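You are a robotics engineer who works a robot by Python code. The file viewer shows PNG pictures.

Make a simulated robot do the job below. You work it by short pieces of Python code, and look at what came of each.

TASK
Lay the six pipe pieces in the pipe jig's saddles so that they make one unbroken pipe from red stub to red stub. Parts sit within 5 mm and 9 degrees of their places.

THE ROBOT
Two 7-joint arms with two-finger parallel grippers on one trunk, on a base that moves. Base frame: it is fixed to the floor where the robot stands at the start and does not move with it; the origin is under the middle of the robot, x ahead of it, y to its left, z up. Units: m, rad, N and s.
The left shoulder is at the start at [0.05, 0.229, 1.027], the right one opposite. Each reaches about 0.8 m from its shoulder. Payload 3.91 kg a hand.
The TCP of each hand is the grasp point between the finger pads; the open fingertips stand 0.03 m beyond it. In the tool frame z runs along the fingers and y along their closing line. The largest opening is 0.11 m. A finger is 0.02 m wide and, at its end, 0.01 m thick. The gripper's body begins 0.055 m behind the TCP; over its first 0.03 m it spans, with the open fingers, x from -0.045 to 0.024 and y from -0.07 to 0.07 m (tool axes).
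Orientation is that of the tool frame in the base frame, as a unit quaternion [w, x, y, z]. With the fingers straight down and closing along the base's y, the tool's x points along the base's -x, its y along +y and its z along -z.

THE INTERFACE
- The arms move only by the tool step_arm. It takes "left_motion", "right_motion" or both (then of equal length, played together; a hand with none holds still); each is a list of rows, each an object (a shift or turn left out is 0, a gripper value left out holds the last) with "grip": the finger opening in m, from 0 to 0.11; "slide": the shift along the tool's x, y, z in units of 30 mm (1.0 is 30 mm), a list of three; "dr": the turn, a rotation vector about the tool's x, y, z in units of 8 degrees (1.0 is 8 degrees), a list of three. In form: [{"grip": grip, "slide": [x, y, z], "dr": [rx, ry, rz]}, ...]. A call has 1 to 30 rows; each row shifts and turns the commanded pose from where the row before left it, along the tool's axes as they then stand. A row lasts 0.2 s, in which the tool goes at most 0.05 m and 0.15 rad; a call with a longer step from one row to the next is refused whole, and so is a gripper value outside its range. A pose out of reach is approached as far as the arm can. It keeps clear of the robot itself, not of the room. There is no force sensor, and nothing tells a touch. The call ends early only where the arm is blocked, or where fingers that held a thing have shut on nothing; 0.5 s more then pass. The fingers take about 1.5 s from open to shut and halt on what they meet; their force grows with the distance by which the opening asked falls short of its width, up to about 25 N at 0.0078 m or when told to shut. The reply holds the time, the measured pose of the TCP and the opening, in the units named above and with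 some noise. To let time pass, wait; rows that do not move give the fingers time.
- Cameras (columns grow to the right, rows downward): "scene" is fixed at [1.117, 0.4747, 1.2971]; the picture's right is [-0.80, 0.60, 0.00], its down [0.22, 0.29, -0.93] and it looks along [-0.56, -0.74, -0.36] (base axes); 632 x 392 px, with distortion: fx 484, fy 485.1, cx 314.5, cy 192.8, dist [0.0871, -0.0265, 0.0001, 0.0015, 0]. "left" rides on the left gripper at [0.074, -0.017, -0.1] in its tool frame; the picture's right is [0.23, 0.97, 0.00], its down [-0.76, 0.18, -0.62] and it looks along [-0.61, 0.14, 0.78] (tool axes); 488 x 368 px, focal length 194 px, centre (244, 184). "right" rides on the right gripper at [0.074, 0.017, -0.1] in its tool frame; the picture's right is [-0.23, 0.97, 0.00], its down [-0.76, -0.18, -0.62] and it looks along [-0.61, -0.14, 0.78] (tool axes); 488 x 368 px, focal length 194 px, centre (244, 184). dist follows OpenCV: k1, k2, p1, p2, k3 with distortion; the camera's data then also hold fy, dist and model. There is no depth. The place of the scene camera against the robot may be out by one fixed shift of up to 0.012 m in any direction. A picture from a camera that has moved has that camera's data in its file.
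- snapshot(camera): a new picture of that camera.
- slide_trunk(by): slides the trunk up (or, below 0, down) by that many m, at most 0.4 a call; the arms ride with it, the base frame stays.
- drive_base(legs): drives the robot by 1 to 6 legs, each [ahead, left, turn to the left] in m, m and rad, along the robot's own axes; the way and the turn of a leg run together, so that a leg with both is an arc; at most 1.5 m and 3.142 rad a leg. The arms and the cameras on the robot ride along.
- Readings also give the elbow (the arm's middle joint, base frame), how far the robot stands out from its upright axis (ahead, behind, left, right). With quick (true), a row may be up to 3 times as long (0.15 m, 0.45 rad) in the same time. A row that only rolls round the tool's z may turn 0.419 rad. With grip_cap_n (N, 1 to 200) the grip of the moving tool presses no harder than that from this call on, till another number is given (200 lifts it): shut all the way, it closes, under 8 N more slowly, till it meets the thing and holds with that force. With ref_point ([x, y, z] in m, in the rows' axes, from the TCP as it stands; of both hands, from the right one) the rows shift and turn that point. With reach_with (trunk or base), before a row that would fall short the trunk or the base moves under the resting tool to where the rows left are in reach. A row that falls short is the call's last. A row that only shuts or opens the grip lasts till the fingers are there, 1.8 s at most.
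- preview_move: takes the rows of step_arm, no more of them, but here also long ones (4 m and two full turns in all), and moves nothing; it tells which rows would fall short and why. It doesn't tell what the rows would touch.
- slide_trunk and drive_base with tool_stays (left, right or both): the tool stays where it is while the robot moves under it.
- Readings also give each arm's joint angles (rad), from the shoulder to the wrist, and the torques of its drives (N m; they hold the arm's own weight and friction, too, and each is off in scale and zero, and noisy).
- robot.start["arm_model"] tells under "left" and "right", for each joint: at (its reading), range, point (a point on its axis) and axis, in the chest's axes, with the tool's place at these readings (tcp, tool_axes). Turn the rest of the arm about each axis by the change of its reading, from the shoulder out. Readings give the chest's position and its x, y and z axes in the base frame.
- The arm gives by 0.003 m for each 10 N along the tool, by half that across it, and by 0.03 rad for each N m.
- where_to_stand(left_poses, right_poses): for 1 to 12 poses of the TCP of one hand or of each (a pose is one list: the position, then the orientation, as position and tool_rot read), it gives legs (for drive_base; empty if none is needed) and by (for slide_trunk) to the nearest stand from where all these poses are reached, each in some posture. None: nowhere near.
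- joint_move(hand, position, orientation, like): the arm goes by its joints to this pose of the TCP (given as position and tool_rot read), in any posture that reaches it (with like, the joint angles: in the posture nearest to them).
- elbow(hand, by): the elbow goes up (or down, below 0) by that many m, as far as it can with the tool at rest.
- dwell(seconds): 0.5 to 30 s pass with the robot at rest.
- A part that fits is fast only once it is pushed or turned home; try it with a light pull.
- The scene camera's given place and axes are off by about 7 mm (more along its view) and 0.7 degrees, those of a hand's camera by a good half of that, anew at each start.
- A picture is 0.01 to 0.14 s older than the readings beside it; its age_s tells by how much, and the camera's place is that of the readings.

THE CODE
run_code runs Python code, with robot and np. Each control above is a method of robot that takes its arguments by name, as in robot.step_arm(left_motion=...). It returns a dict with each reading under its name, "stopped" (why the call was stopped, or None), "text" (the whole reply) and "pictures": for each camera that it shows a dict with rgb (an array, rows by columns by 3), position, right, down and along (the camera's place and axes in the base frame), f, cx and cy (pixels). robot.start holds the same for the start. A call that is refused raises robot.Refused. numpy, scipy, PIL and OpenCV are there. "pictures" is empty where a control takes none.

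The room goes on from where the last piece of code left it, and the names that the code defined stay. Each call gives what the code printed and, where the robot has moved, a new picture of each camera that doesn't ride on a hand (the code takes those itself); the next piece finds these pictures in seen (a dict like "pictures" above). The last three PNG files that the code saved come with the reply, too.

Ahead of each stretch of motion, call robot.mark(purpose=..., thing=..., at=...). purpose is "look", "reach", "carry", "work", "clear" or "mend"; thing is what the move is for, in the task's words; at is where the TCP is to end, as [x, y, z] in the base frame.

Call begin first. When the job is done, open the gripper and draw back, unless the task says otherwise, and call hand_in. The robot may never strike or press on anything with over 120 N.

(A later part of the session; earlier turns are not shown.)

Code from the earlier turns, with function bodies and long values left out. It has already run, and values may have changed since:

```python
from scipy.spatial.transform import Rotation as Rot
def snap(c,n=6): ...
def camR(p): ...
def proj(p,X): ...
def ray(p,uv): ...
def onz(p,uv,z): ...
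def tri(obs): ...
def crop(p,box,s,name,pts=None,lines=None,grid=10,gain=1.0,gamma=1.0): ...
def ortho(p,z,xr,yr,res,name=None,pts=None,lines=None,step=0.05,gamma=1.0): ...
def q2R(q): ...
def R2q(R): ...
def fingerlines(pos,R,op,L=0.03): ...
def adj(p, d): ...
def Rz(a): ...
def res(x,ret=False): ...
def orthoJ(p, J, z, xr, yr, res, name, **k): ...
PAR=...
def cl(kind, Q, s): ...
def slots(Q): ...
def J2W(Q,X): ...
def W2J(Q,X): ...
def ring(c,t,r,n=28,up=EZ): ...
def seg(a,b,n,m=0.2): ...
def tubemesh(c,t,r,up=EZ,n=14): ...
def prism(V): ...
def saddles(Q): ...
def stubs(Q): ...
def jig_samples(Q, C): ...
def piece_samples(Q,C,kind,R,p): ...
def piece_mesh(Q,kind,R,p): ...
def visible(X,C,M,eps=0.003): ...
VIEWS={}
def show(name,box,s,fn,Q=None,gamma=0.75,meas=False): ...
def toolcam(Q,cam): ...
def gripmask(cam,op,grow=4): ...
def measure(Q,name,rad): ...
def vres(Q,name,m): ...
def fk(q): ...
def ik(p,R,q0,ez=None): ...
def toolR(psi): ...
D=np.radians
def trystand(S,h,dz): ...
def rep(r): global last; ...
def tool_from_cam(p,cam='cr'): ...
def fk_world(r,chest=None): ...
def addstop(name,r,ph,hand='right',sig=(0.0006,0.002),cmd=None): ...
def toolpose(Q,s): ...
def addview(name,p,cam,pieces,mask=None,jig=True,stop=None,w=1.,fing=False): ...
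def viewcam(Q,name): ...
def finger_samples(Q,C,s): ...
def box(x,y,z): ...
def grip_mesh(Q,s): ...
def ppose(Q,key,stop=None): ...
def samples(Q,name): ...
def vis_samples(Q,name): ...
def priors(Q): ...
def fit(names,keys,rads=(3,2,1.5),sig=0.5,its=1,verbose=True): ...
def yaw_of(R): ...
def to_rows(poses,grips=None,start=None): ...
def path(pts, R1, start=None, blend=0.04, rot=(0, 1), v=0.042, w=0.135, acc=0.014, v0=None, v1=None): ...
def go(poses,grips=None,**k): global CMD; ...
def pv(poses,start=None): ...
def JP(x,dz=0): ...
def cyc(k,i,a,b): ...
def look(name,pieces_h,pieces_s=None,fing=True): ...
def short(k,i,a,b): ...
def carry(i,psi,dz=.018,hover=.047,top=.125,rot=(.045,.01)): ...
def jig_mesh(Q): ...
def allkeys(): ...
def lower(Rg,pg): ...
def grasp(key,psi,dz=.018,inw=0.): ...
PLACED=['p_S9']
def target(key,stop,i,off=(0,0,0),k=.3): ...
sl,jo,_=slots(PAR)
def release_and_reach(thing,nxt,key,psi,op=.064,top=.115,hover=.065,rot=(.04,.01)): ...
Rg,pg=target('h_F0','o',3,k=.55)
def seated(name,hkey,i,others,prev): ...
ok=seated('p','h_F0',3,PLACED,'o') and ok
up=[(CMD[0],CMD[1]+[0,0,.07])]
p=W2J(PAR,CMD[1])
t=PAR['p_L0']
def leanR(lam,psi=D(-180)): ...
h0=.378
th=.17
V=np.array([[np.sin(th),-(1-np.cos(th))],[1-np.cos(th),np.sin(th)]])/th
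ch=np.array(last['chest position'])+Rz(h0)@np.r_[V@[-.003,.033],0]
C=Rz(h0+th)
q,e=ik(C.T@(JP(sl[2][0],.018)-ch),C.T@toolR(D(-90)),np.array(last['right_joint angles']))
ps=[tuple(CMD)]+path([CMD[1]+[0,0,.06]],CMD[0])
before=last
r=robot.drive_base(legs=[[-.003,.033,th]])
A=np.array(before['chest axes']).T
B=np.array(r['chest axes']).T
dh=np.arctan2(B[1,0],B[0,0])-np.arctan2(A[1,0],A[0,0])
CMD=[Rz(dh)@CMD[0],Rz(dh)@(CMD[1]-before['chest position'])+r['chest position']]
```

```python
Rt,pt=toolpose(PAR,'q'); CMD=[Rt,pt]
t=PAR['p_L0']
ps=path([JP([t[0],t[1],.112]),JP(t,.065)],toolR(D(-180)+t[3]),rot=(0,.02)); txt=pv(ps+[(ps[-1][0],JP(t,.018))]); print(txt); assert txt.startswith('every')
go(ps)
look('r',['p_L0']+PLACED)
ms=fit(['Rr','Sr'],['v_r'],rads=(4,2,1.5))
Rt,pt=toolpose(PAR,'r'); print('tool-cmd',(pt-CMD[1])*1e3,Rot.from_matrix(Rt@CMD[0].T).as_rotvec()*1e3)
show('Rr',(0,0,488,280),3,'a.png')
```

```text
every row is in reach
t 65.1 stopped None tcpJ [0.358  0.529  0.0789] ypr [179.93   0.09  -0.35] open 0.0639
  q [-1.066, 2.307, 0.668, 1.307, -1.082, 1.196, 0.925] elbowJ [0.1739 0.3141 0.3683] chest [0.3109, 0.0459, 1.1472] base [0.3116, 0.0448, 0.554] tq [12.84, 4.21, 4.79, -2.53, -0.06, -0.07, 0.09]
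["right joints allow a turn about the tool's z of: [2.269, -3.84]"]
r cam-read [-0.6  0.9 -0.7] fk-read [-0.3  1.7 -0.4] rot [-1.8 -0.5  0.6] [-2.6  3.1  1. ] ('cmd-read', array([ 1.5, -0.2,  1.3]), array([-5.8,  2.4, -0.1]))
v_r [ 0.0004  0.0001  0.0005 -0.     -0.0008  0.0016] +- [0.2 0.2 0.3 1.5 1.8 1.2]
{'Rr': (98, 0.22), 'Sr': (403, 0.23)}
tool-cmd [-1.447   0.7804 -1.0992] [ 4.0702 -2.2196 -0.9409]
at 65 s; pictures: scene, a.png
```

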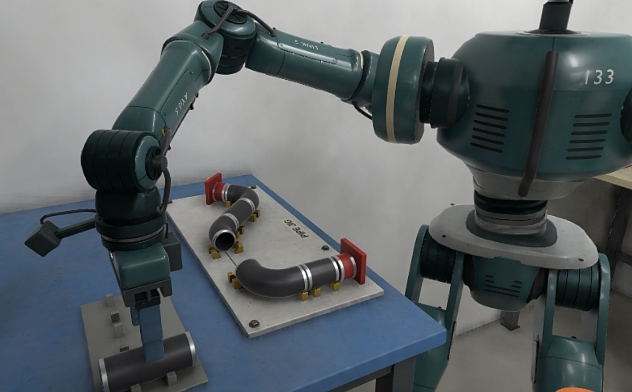

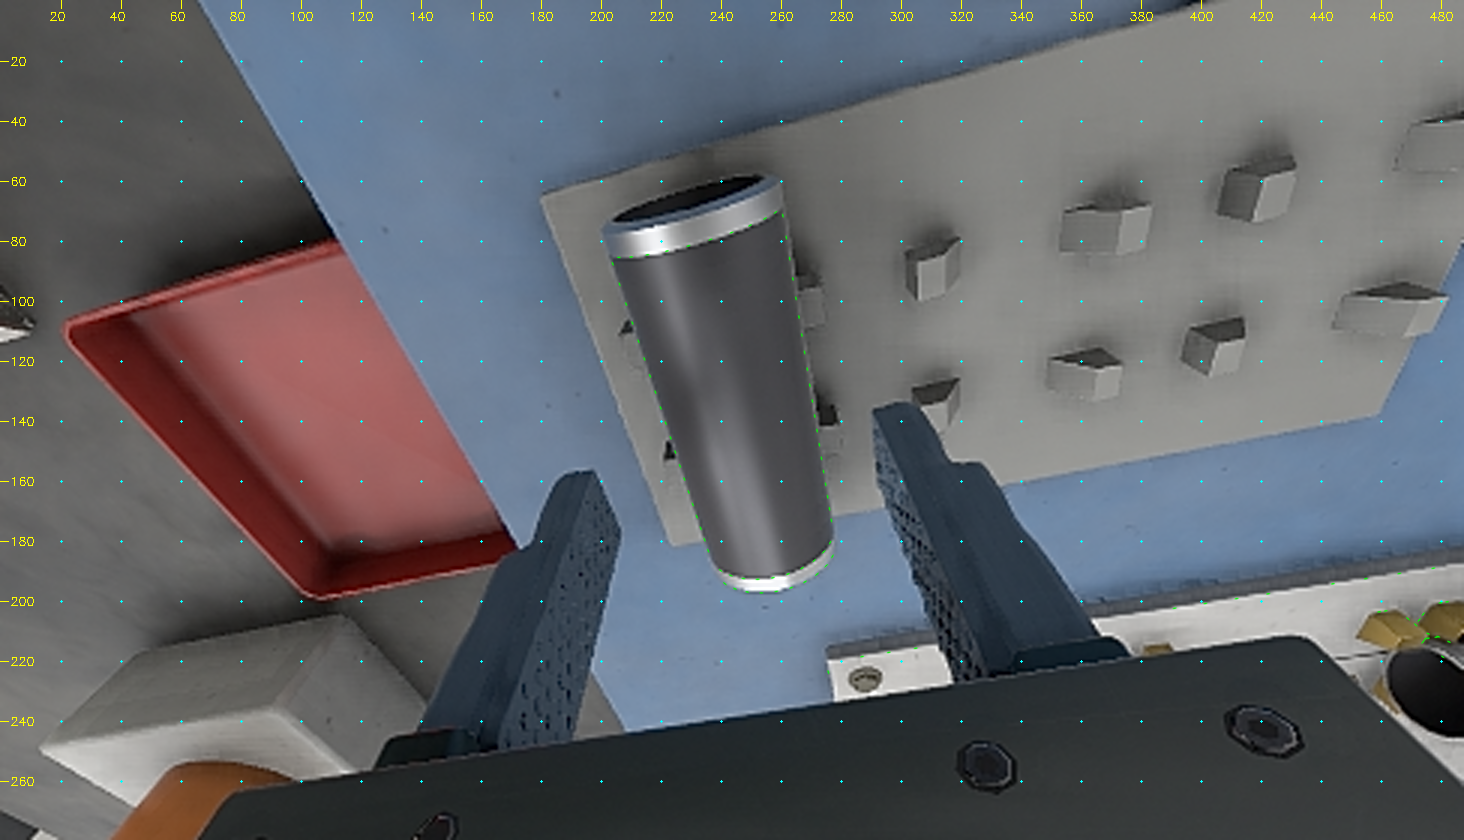

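```python
CMD=[Rot.from_rotvec(.5*Rot.from_matrix(Rt@CMD[0].T).as_rotvec()).as_matrix()@CMD[0],CMD[1]+.5*(pt-CMD[1])]
grasp('p_L0',D(-180)+PAR['p_L0'][3])
robot.mark(purpose='carry',thing='long straight pipe piece',at=JP(sl[2][0],.018).tolist())
carry(2,D(-90))
PAR['h_L0']=np.array([0,0.,-.018,0,0,0.])
look('s',['h_L0']+PLACED)
ms=fit(['Rs','Ss'],['v_s','h_L0'],rads=(4,3,2,1.5))
Rg,pg=target('h_L0','s',2,k=.6); print(W2J(PAR,pg),sl[2][0])
def ends(key,stop=None):
    R,p=ppose(PAR,key,stop); return W2J(PAR,cl(key[2],PAR,[-1,1])[0]@R.T+p)
print(ends('h_L0','s'),ends('p_F9'),ends('p_E9'))
show('Rs',(0,0,488,280),3,'a.png'); show('Ss',(175,185,300,300),9,'b.png')
```

```text
t 67.2 stopped None tcpJ [0.3607 0.5289 0.0342] ypr [179.93  -0.33   0.25] open 0.0419
  q [-1.169, 2.33, 0.654, 1.269, -1.075, 1.107, 0.908] elbowJ [0.1804 0.3271 0.3484] chest [0.3109, 0.0459, 1.1472] base [0.3116, 0.0448, 0.554] tq [13.15, 3.34, 4.55, -2.92, -0.03, 0.07, 0.06]
["right joints allow a turn about the tool's z of: [2.269, -3.84]"]
every row is in reach
t 70.9 stopped None tcpJ [0.1812 0.3384 0.0876] ypr [-89.66   0.     0.  ] open 0.0419
  q [-0.719, 1.192, 0.906, 2.243, -1.705, 1.861, -0.503] elbowJ [0.0218 0.0945 0.1927] chest [0.3111, 0.0458, 1.1476] base [0.3116, 0.0448, 0.554] tq [3.9, 8.14, 6.14, 0.81, 0.03, 0.09, 0.11]
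["right joints allow a turn about the tool's z of: [3.491, -2.443]"]
s cam-read [-0.6 -0.3  0.8] fk-read [-0.6  1.   0.2] rot [ 1.5  0.2 -0.5] [-0.1  0.2  1.2] ('cmd-read', array([-1. ,  1.3, -1.5]), array([-0.,  0., -6.]))
v_s [-0.0005  0.0007 -0.0001  0.0001 -0.0003  0.0001] +- [0.1 0.1 0.2 1.2 1.3 0.9]
h_L0 [ 0.0011 -0.0003 -0.0175 -0.0065 -0.      0.0035] +- [0.2 0.2 0.3 3.4 1.  5.3]
{'Rs': (192, 0.2), 'Ss': (274, 0.23)}
piece now-slot mm [-0.  -1.8 49.3] turn deg [-0.26  0.04  0.07] tool-cmd [ 0.2 -0.8  1.8]
[0.1802 0.3411 0.0375] [0.18   0.3396 0.0211]
[[0.1801 0.3899 0.0706]
 [0.18   0.2857 0.0702]] [[0.1531 0.2216 0.0213]
 [0.1799 0.2856 0.0213]] [[0.1809 0.3939 0.0211]
 [0.116  0.4585 0.0211]]
at 71 s; pictures: scene, a.png, b.png
```

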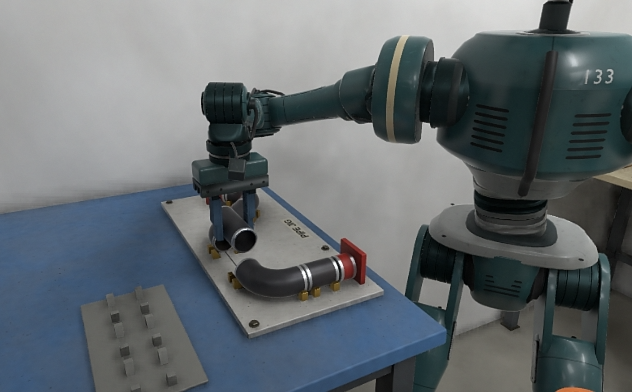

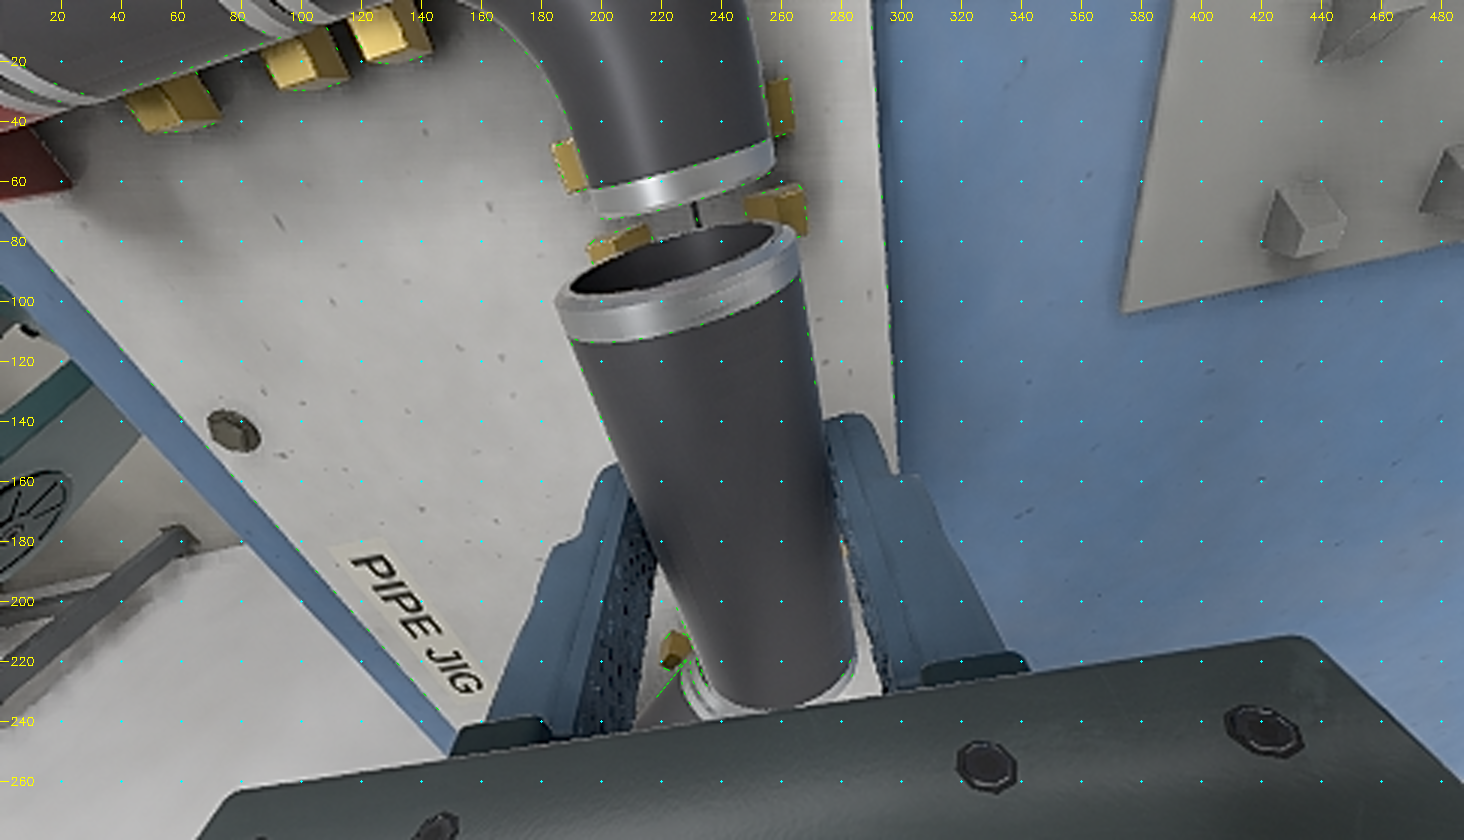

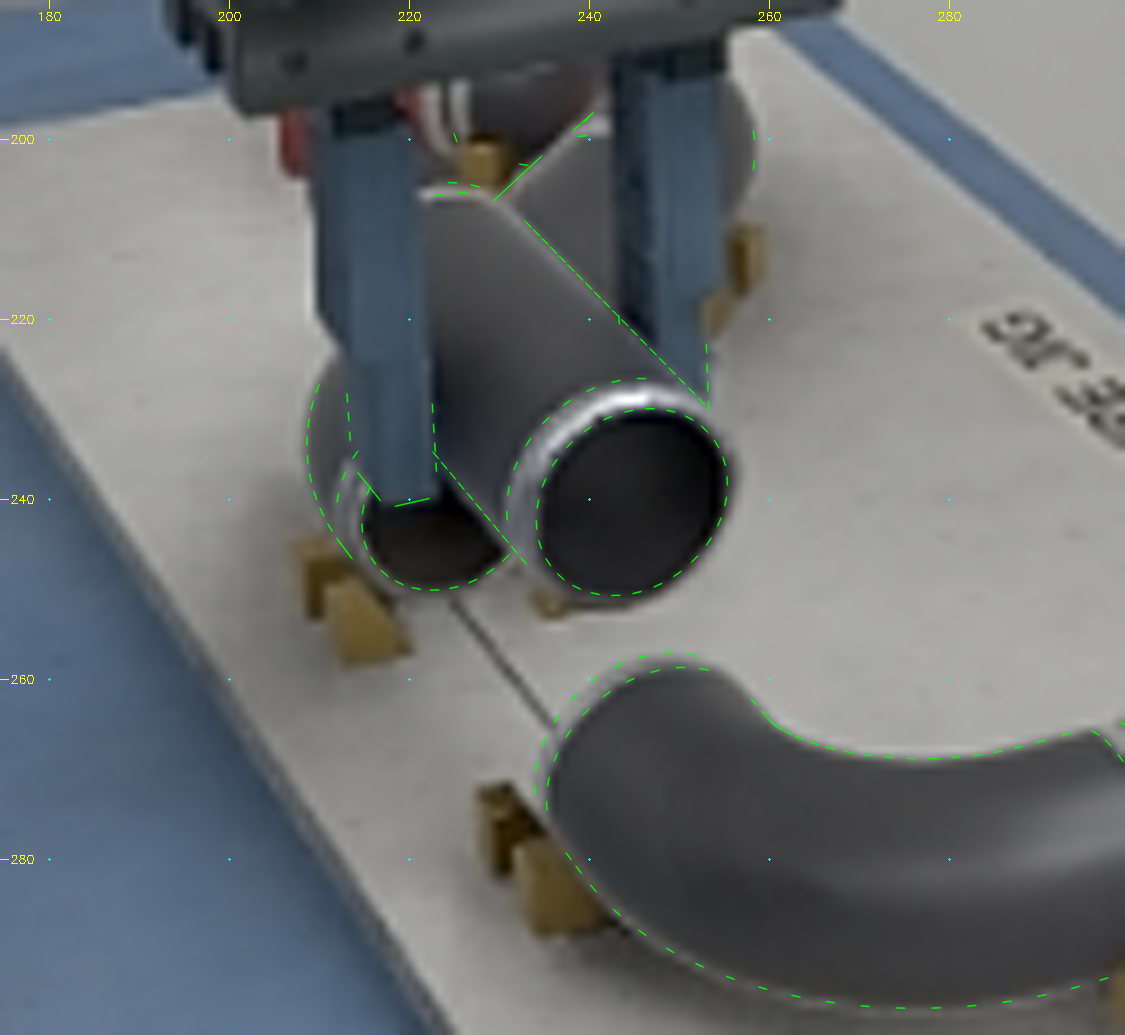

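```python
Rg,pg=target('h_L0','s',2,off=(0,.0001,.0004),k=.6)
H=CMD[1][2]-pg[2]
r=go([(Rg,pg+[0,0,H*f]) for f in (.95,.87,.76,.60,.40,.20,.06,0)])
print('seat err',((np.array(r['right_position'])-pg)*1e3).round(1))
ok=seated('t','h_L0',2,PLACED,'s'); print(ok)
show('Rt',(0,0,488,280),3,'a.png'); show('St',(175,185,300,300),9,'b.png')
```

```text
piece now-slot mm [-0.  -1.8 49.3] turn deg [-0.26  0.04  0.07] tool-cmd [ 0.2 -0.8  1.8]
t 72.8 stopped None tcpJ [0.1792 0.3397 0.0392] ypr [-89.75  -0.07   0.09] open 0.0419
  q [-0.763, 1.161, 0.773, 2.229, -1.824, 1.724, -0.524] elbowJ [0.0166 0.0932 0.1876] chest [0.3115, 0.0455, 1.1471] base [0.3116, 0.0448, 0.554] tq [2.99, 8.45, 5.44, 1.07, -0.03, -0.08, 0.04]
["right joints allow a turn about the tool's z of: [3.491, -2.443]"]
seat err [-1.2 -1.4  1.3]
t cam-read [ 1.1  0.7 -0.2] fk-read [ 1.4  0.3 -1.2] rot [ 2.9  0.7 -1.2] [0.  2.  1.1] ('cmd-read', array([ 1.2,  1.4, -1.3]), array([-1.7,  1.8, -3.6]))
h_L0 [ 0.0011 -0.0003 -0.0178 -0.0065 -0.      0.0035] +- [0.2 0.1 0.3 2.5 1.  4.2]
{'Rt': (137, 0.22), 'St': (211, 0.21), 'Rs': (192, 0.21), 'Ss': (274, 0.24)}
seated: off mm [ 0.2 -0.6  0.3] ypr [-0.2  0.3 -0. ]
True
at 73 s; pictures: scene, a.png, b.png
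```

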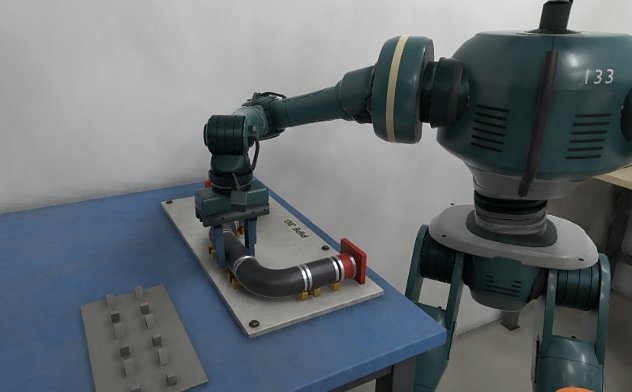

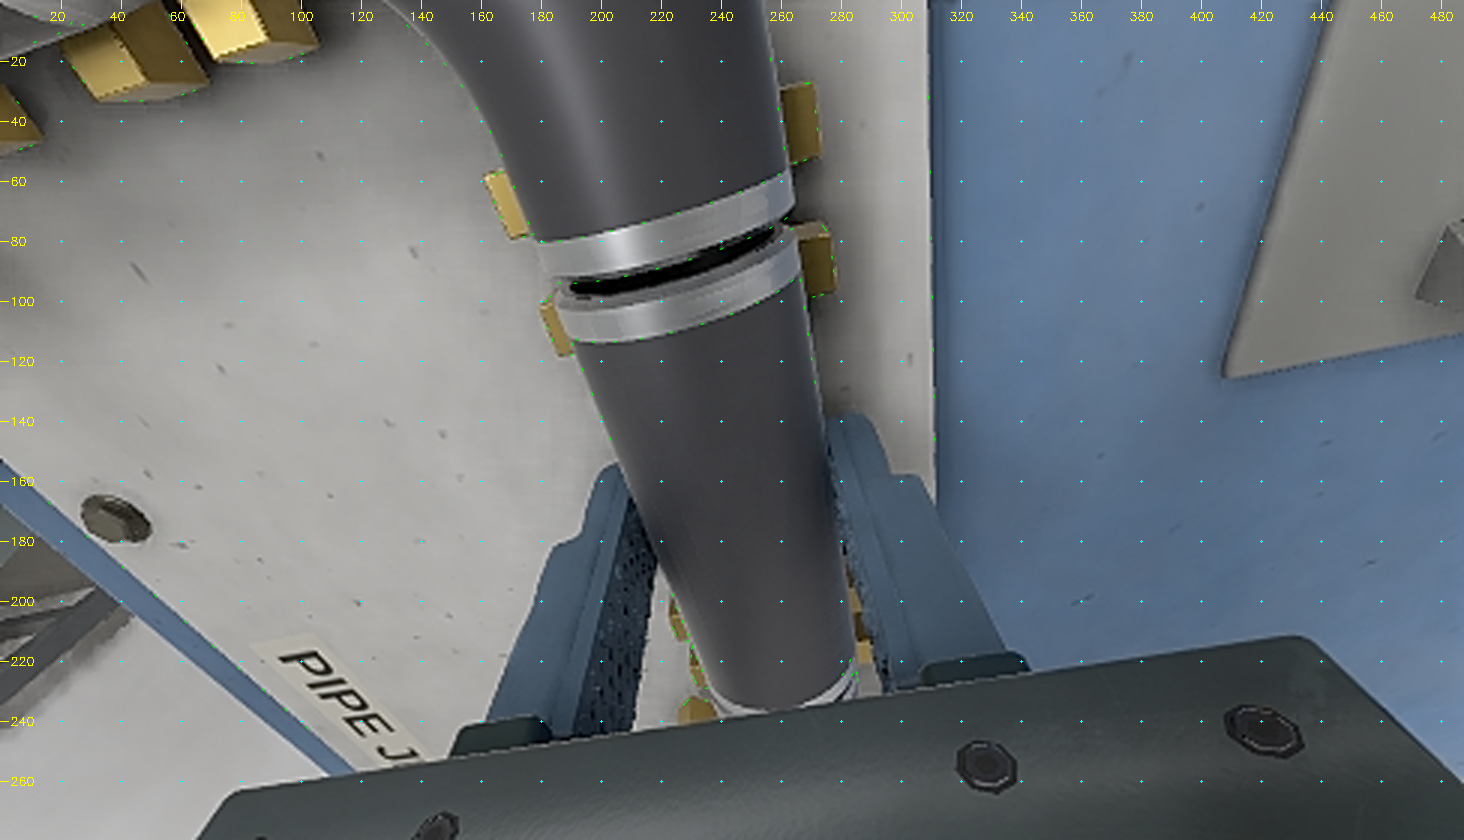

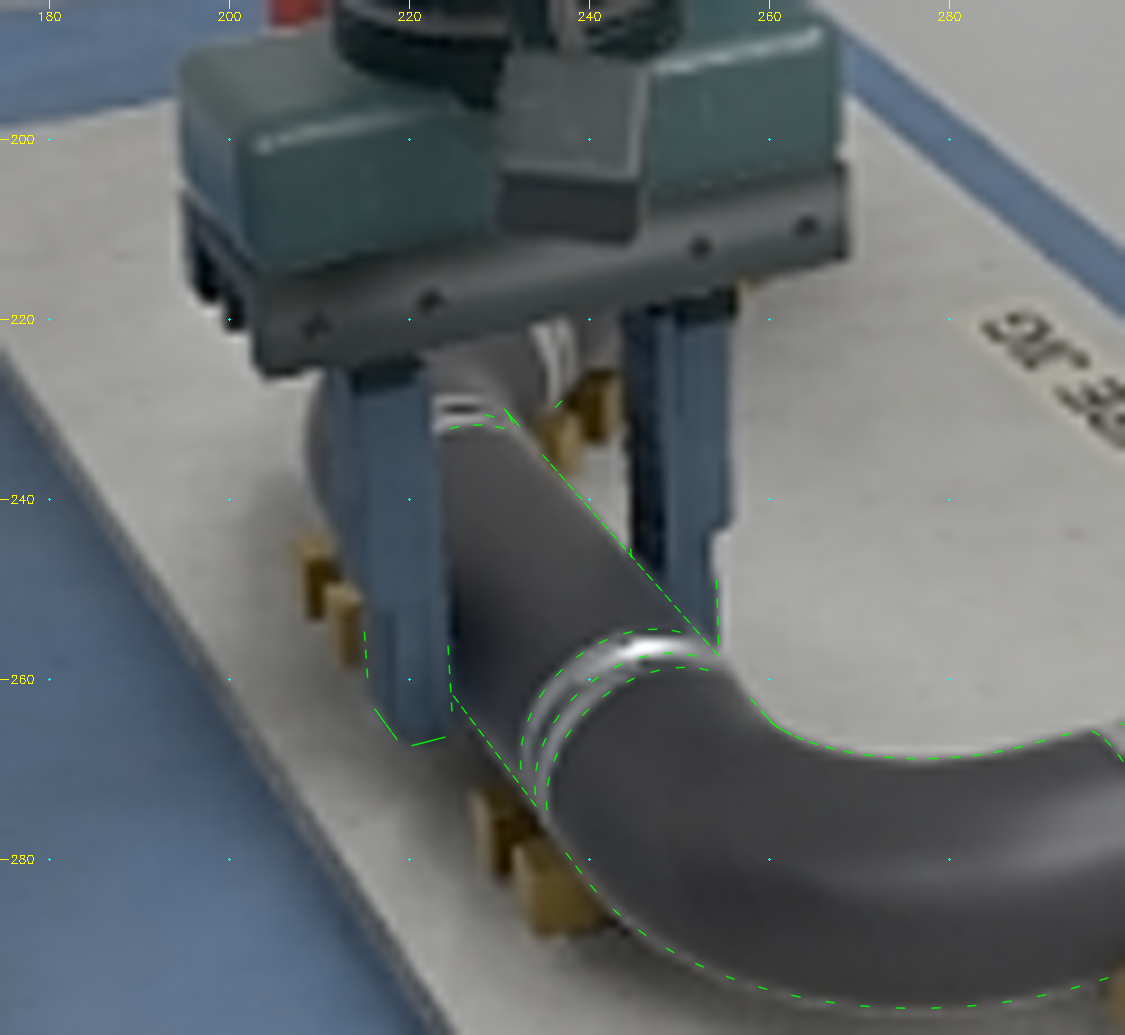

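```python
end=CMD[1]+[0,0,.22]
ps=[tuple(CMD)]+path([end],CMD[0]); txt=pv(ps); print(txt); assert txt.startswith('every')
robot.mark(purpose='clear',thing='long straight pipe piece',at=end.tolist())
go(ps,[.07]+[None]*(len(ps)-1))
names=['p_Sz','p_Ez','p_Lz','p_Fz','p_Mz','p_Ey']
for k,s_ in zip(names,sl): PAR[k]=np.r_[s_[0],s_[1],0,0]
look('u',names); VIEWS['Su']['jig']=True
ms=fit(['Ru','Su'],['v_u']+names,rads=(3,2,1.5,1.2))
for k,s_ in zip(names,sl): print(k,'mm',((PAR[k][:3]-s_[0])*1e3).round(1),'deg',np.degrees(PAR[k][3:]-[s_[1],0,0]).round(1))
show('Ru',(0,0,488,280),3,'a.png'); crop(VIEWS['Su']['p'],(150,160,400,345),6,'b.png',grid=0)
```

```text
right hand would fall short: row 7, 8, 9 (row 7: joint 1, 6 at its end (1 is at the shoulder); short by 0.018 m and 0.0 rad; another posture of the arm reaches the last pose; with reach_with the robot looks for a place from which the rows are in reach)
Traceback (most recent call last):
  File "code35", line 3, in <module>
    ps=[tuple(CMD)]+path([end],CMD[0]); txt=pv(ps); print(txt); assert txt.startswith('every')
                                                                       ~~~~~~~~~~~~~~^^^^^^^^^
AssertionError
at 73 s; pictures: scene
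```

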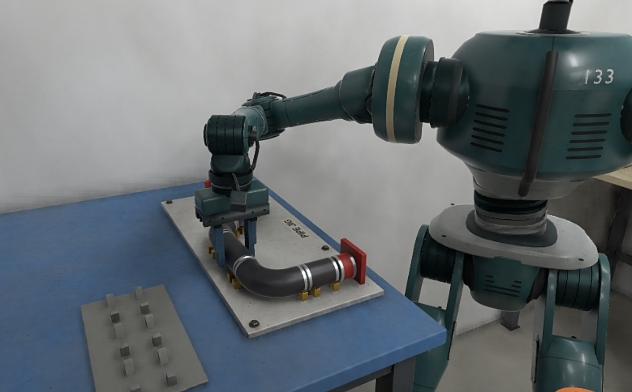

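```python
RJ=Rz(PAR['J'][3])
for pts in ([[0,0,.10],[0,.08,.21]],[[0,0,.10],[.03,.10,.20]],[[0,0,.15]],[[0,0,.13]]):
    W=[CMD[1]+RJ@a for a in pts]; ps=[tuple(CMD)]+path(W,CMD[0]); txt=pv(ps); print(pts,txt)
    if txt.startswith('every'): break
assert txt.startswith('every')
robot.mark(purpose='clear',thing='long straight pipe piece',at=W[-1].tolist())
go(ps,[.07]+[None]*(len(ps)-1))
names=['p_Sz','p_Ez','p_Lz','p_Fz','p_Mz','p_Ey']
for k,s_ in zip(names,sl): PAR[k]=np.r_[s_[0],s_[1],0,0]
look('u',names); VIEWS['Su']['jig']=True
ms=fit(['Ru','Su'],['v_u']+names,rads=(3,2,1.5,1.2))
for k,s_ in zip(names,sl): print(k,'mm',((PAR[k][:3]-s_[0])*1e3).round(1),'deg',np.degrees(PAR[k][3:]-[s_[1],0,0]).round(1))
show('Ru',(0,0,488,280),3,'a.png'); crop(VIEWS['Su']['p'],(150,160,400,345),6,'b.png',grid=0)
```

```text
[[0, 0, 0.1], [0, 0.08, 0.21]] every row is in reach
t 75.7 stopped None tcpJ [0.1812 0.4224 0.2474] ypr [-89.74  -0.41  -0.05] open 0.0696
  q [-0.571, 1.731, 1.056, 2.063, -1.208, 1.925, -0.201] elbowJ [0.1078 0.1553 0.3296] chest [0.3114, 0.0455, 1.1473] base [0.3116, 0.0448, 0.554] tq [6.04, 7.93, 5.41, -1.59, -0.03, 0.04, 0.08]
["right joints allow a turn about the tool's z of: [3.142, -2.793]"]
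u cam-read [ 0.6 -0.9  1.8] fk-read [ 0.4 -0.2 -0.4] rot [0.4 0.1 0.9] [-0.8  0.5  2.3] ('cmd-read', array([-1.1, -1. ,  0.5]), array([ 3.7, -1.5, -3.6]))
v_u [-0.0003  0.0004  0.0006 -0.0011  0.0002  0.0007] +- [0.2 0.3 0.2 0.8 1.1 0.8]
p_Sz [ 0.0869  0.4589  0.0213  0.0008 -0.     -0.0073] +- [ 0.3  0.3  0.3  9.7  1.  10.6]
p_Ez [ 0.1669  0.4454  0.022   2.3575 -0.0386 -0.0054] +- [ 0.2  0.3  0.3  6.2 20.7  7. ]
p_Lz [ 0.1806  0.339   0.0207 -1.5657  0.      0.0159] +- [0.2 0.5 0.4 4.3 1.  5.1]
p_Fz [ 0.1758  0.2509  0.0223  1.1762 -0.046  -0.0238] +- [ 0.3  0.8  0.6  7.4 61.4 12.2]
p_Mz [ 0.1242  0.1929  0.0208 -2.3469 -0.      0.0129] +- [0.5 1.2 0.7 7.8 1.  8.6]
p_Ey [ 0.0695  0.116   0.0214 -1.5638 -0.0358  0.0177] +- [ 0.7  1.9  0.9  7.4 30.6  9.9]
{'Ru': (706, 0.2), 'Su': (693, 0.17)}
p_Sz mm [ 1.4 -0.3  0.2] deg [ 0.  -0.  -0.4]
p_Ez mm [1.3 0.6 0.9] deg [ 0.1 -2.2 -0.3]
p_Lz mm [ 0.5 -0.6 -0.4] deg [0.3 0.  0.9]
p_Fz mm [0.1 1.4 1.2] deg [-0.1 -2.6 -1.4]
p_Mz mm [ 0.2  1.2 -0.3] deg [ 0.5 -0.   0.7]
p_Ey mm [ 0.8 -0.   0.3] deg [ 0.4 -2.   1. ]
at 76 s; pictures: scene, a.png, b.png
```

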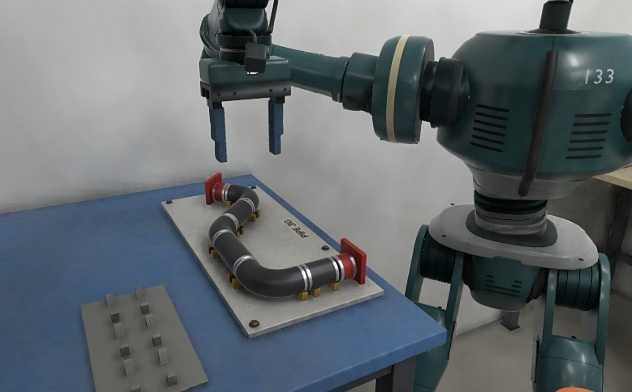

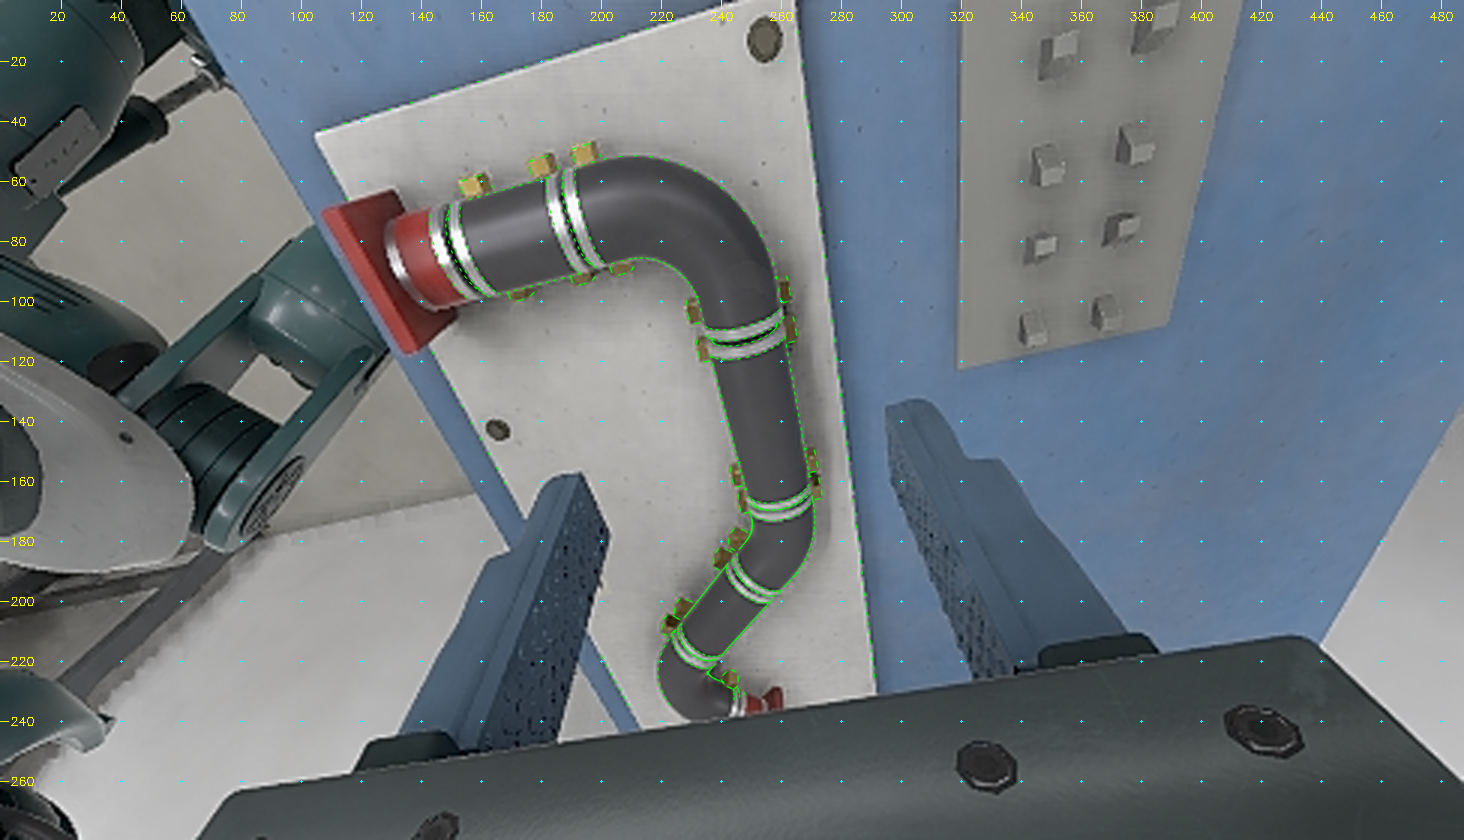

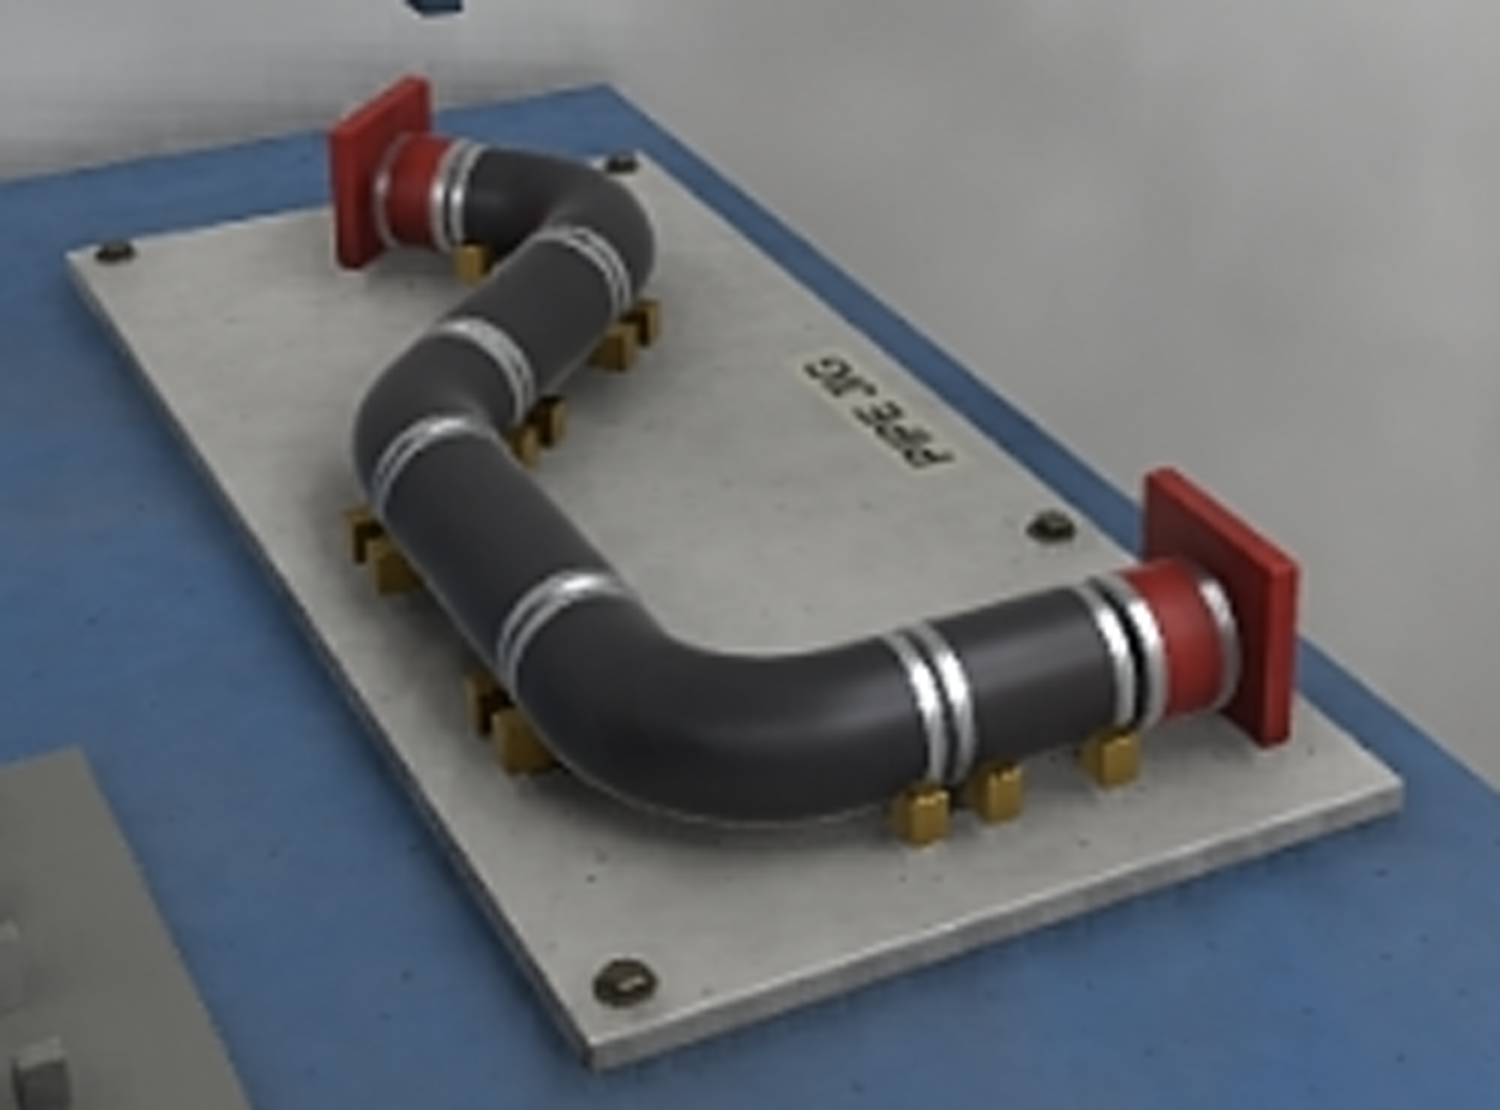

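Request:
hand_in()

```text
Handed in.
```

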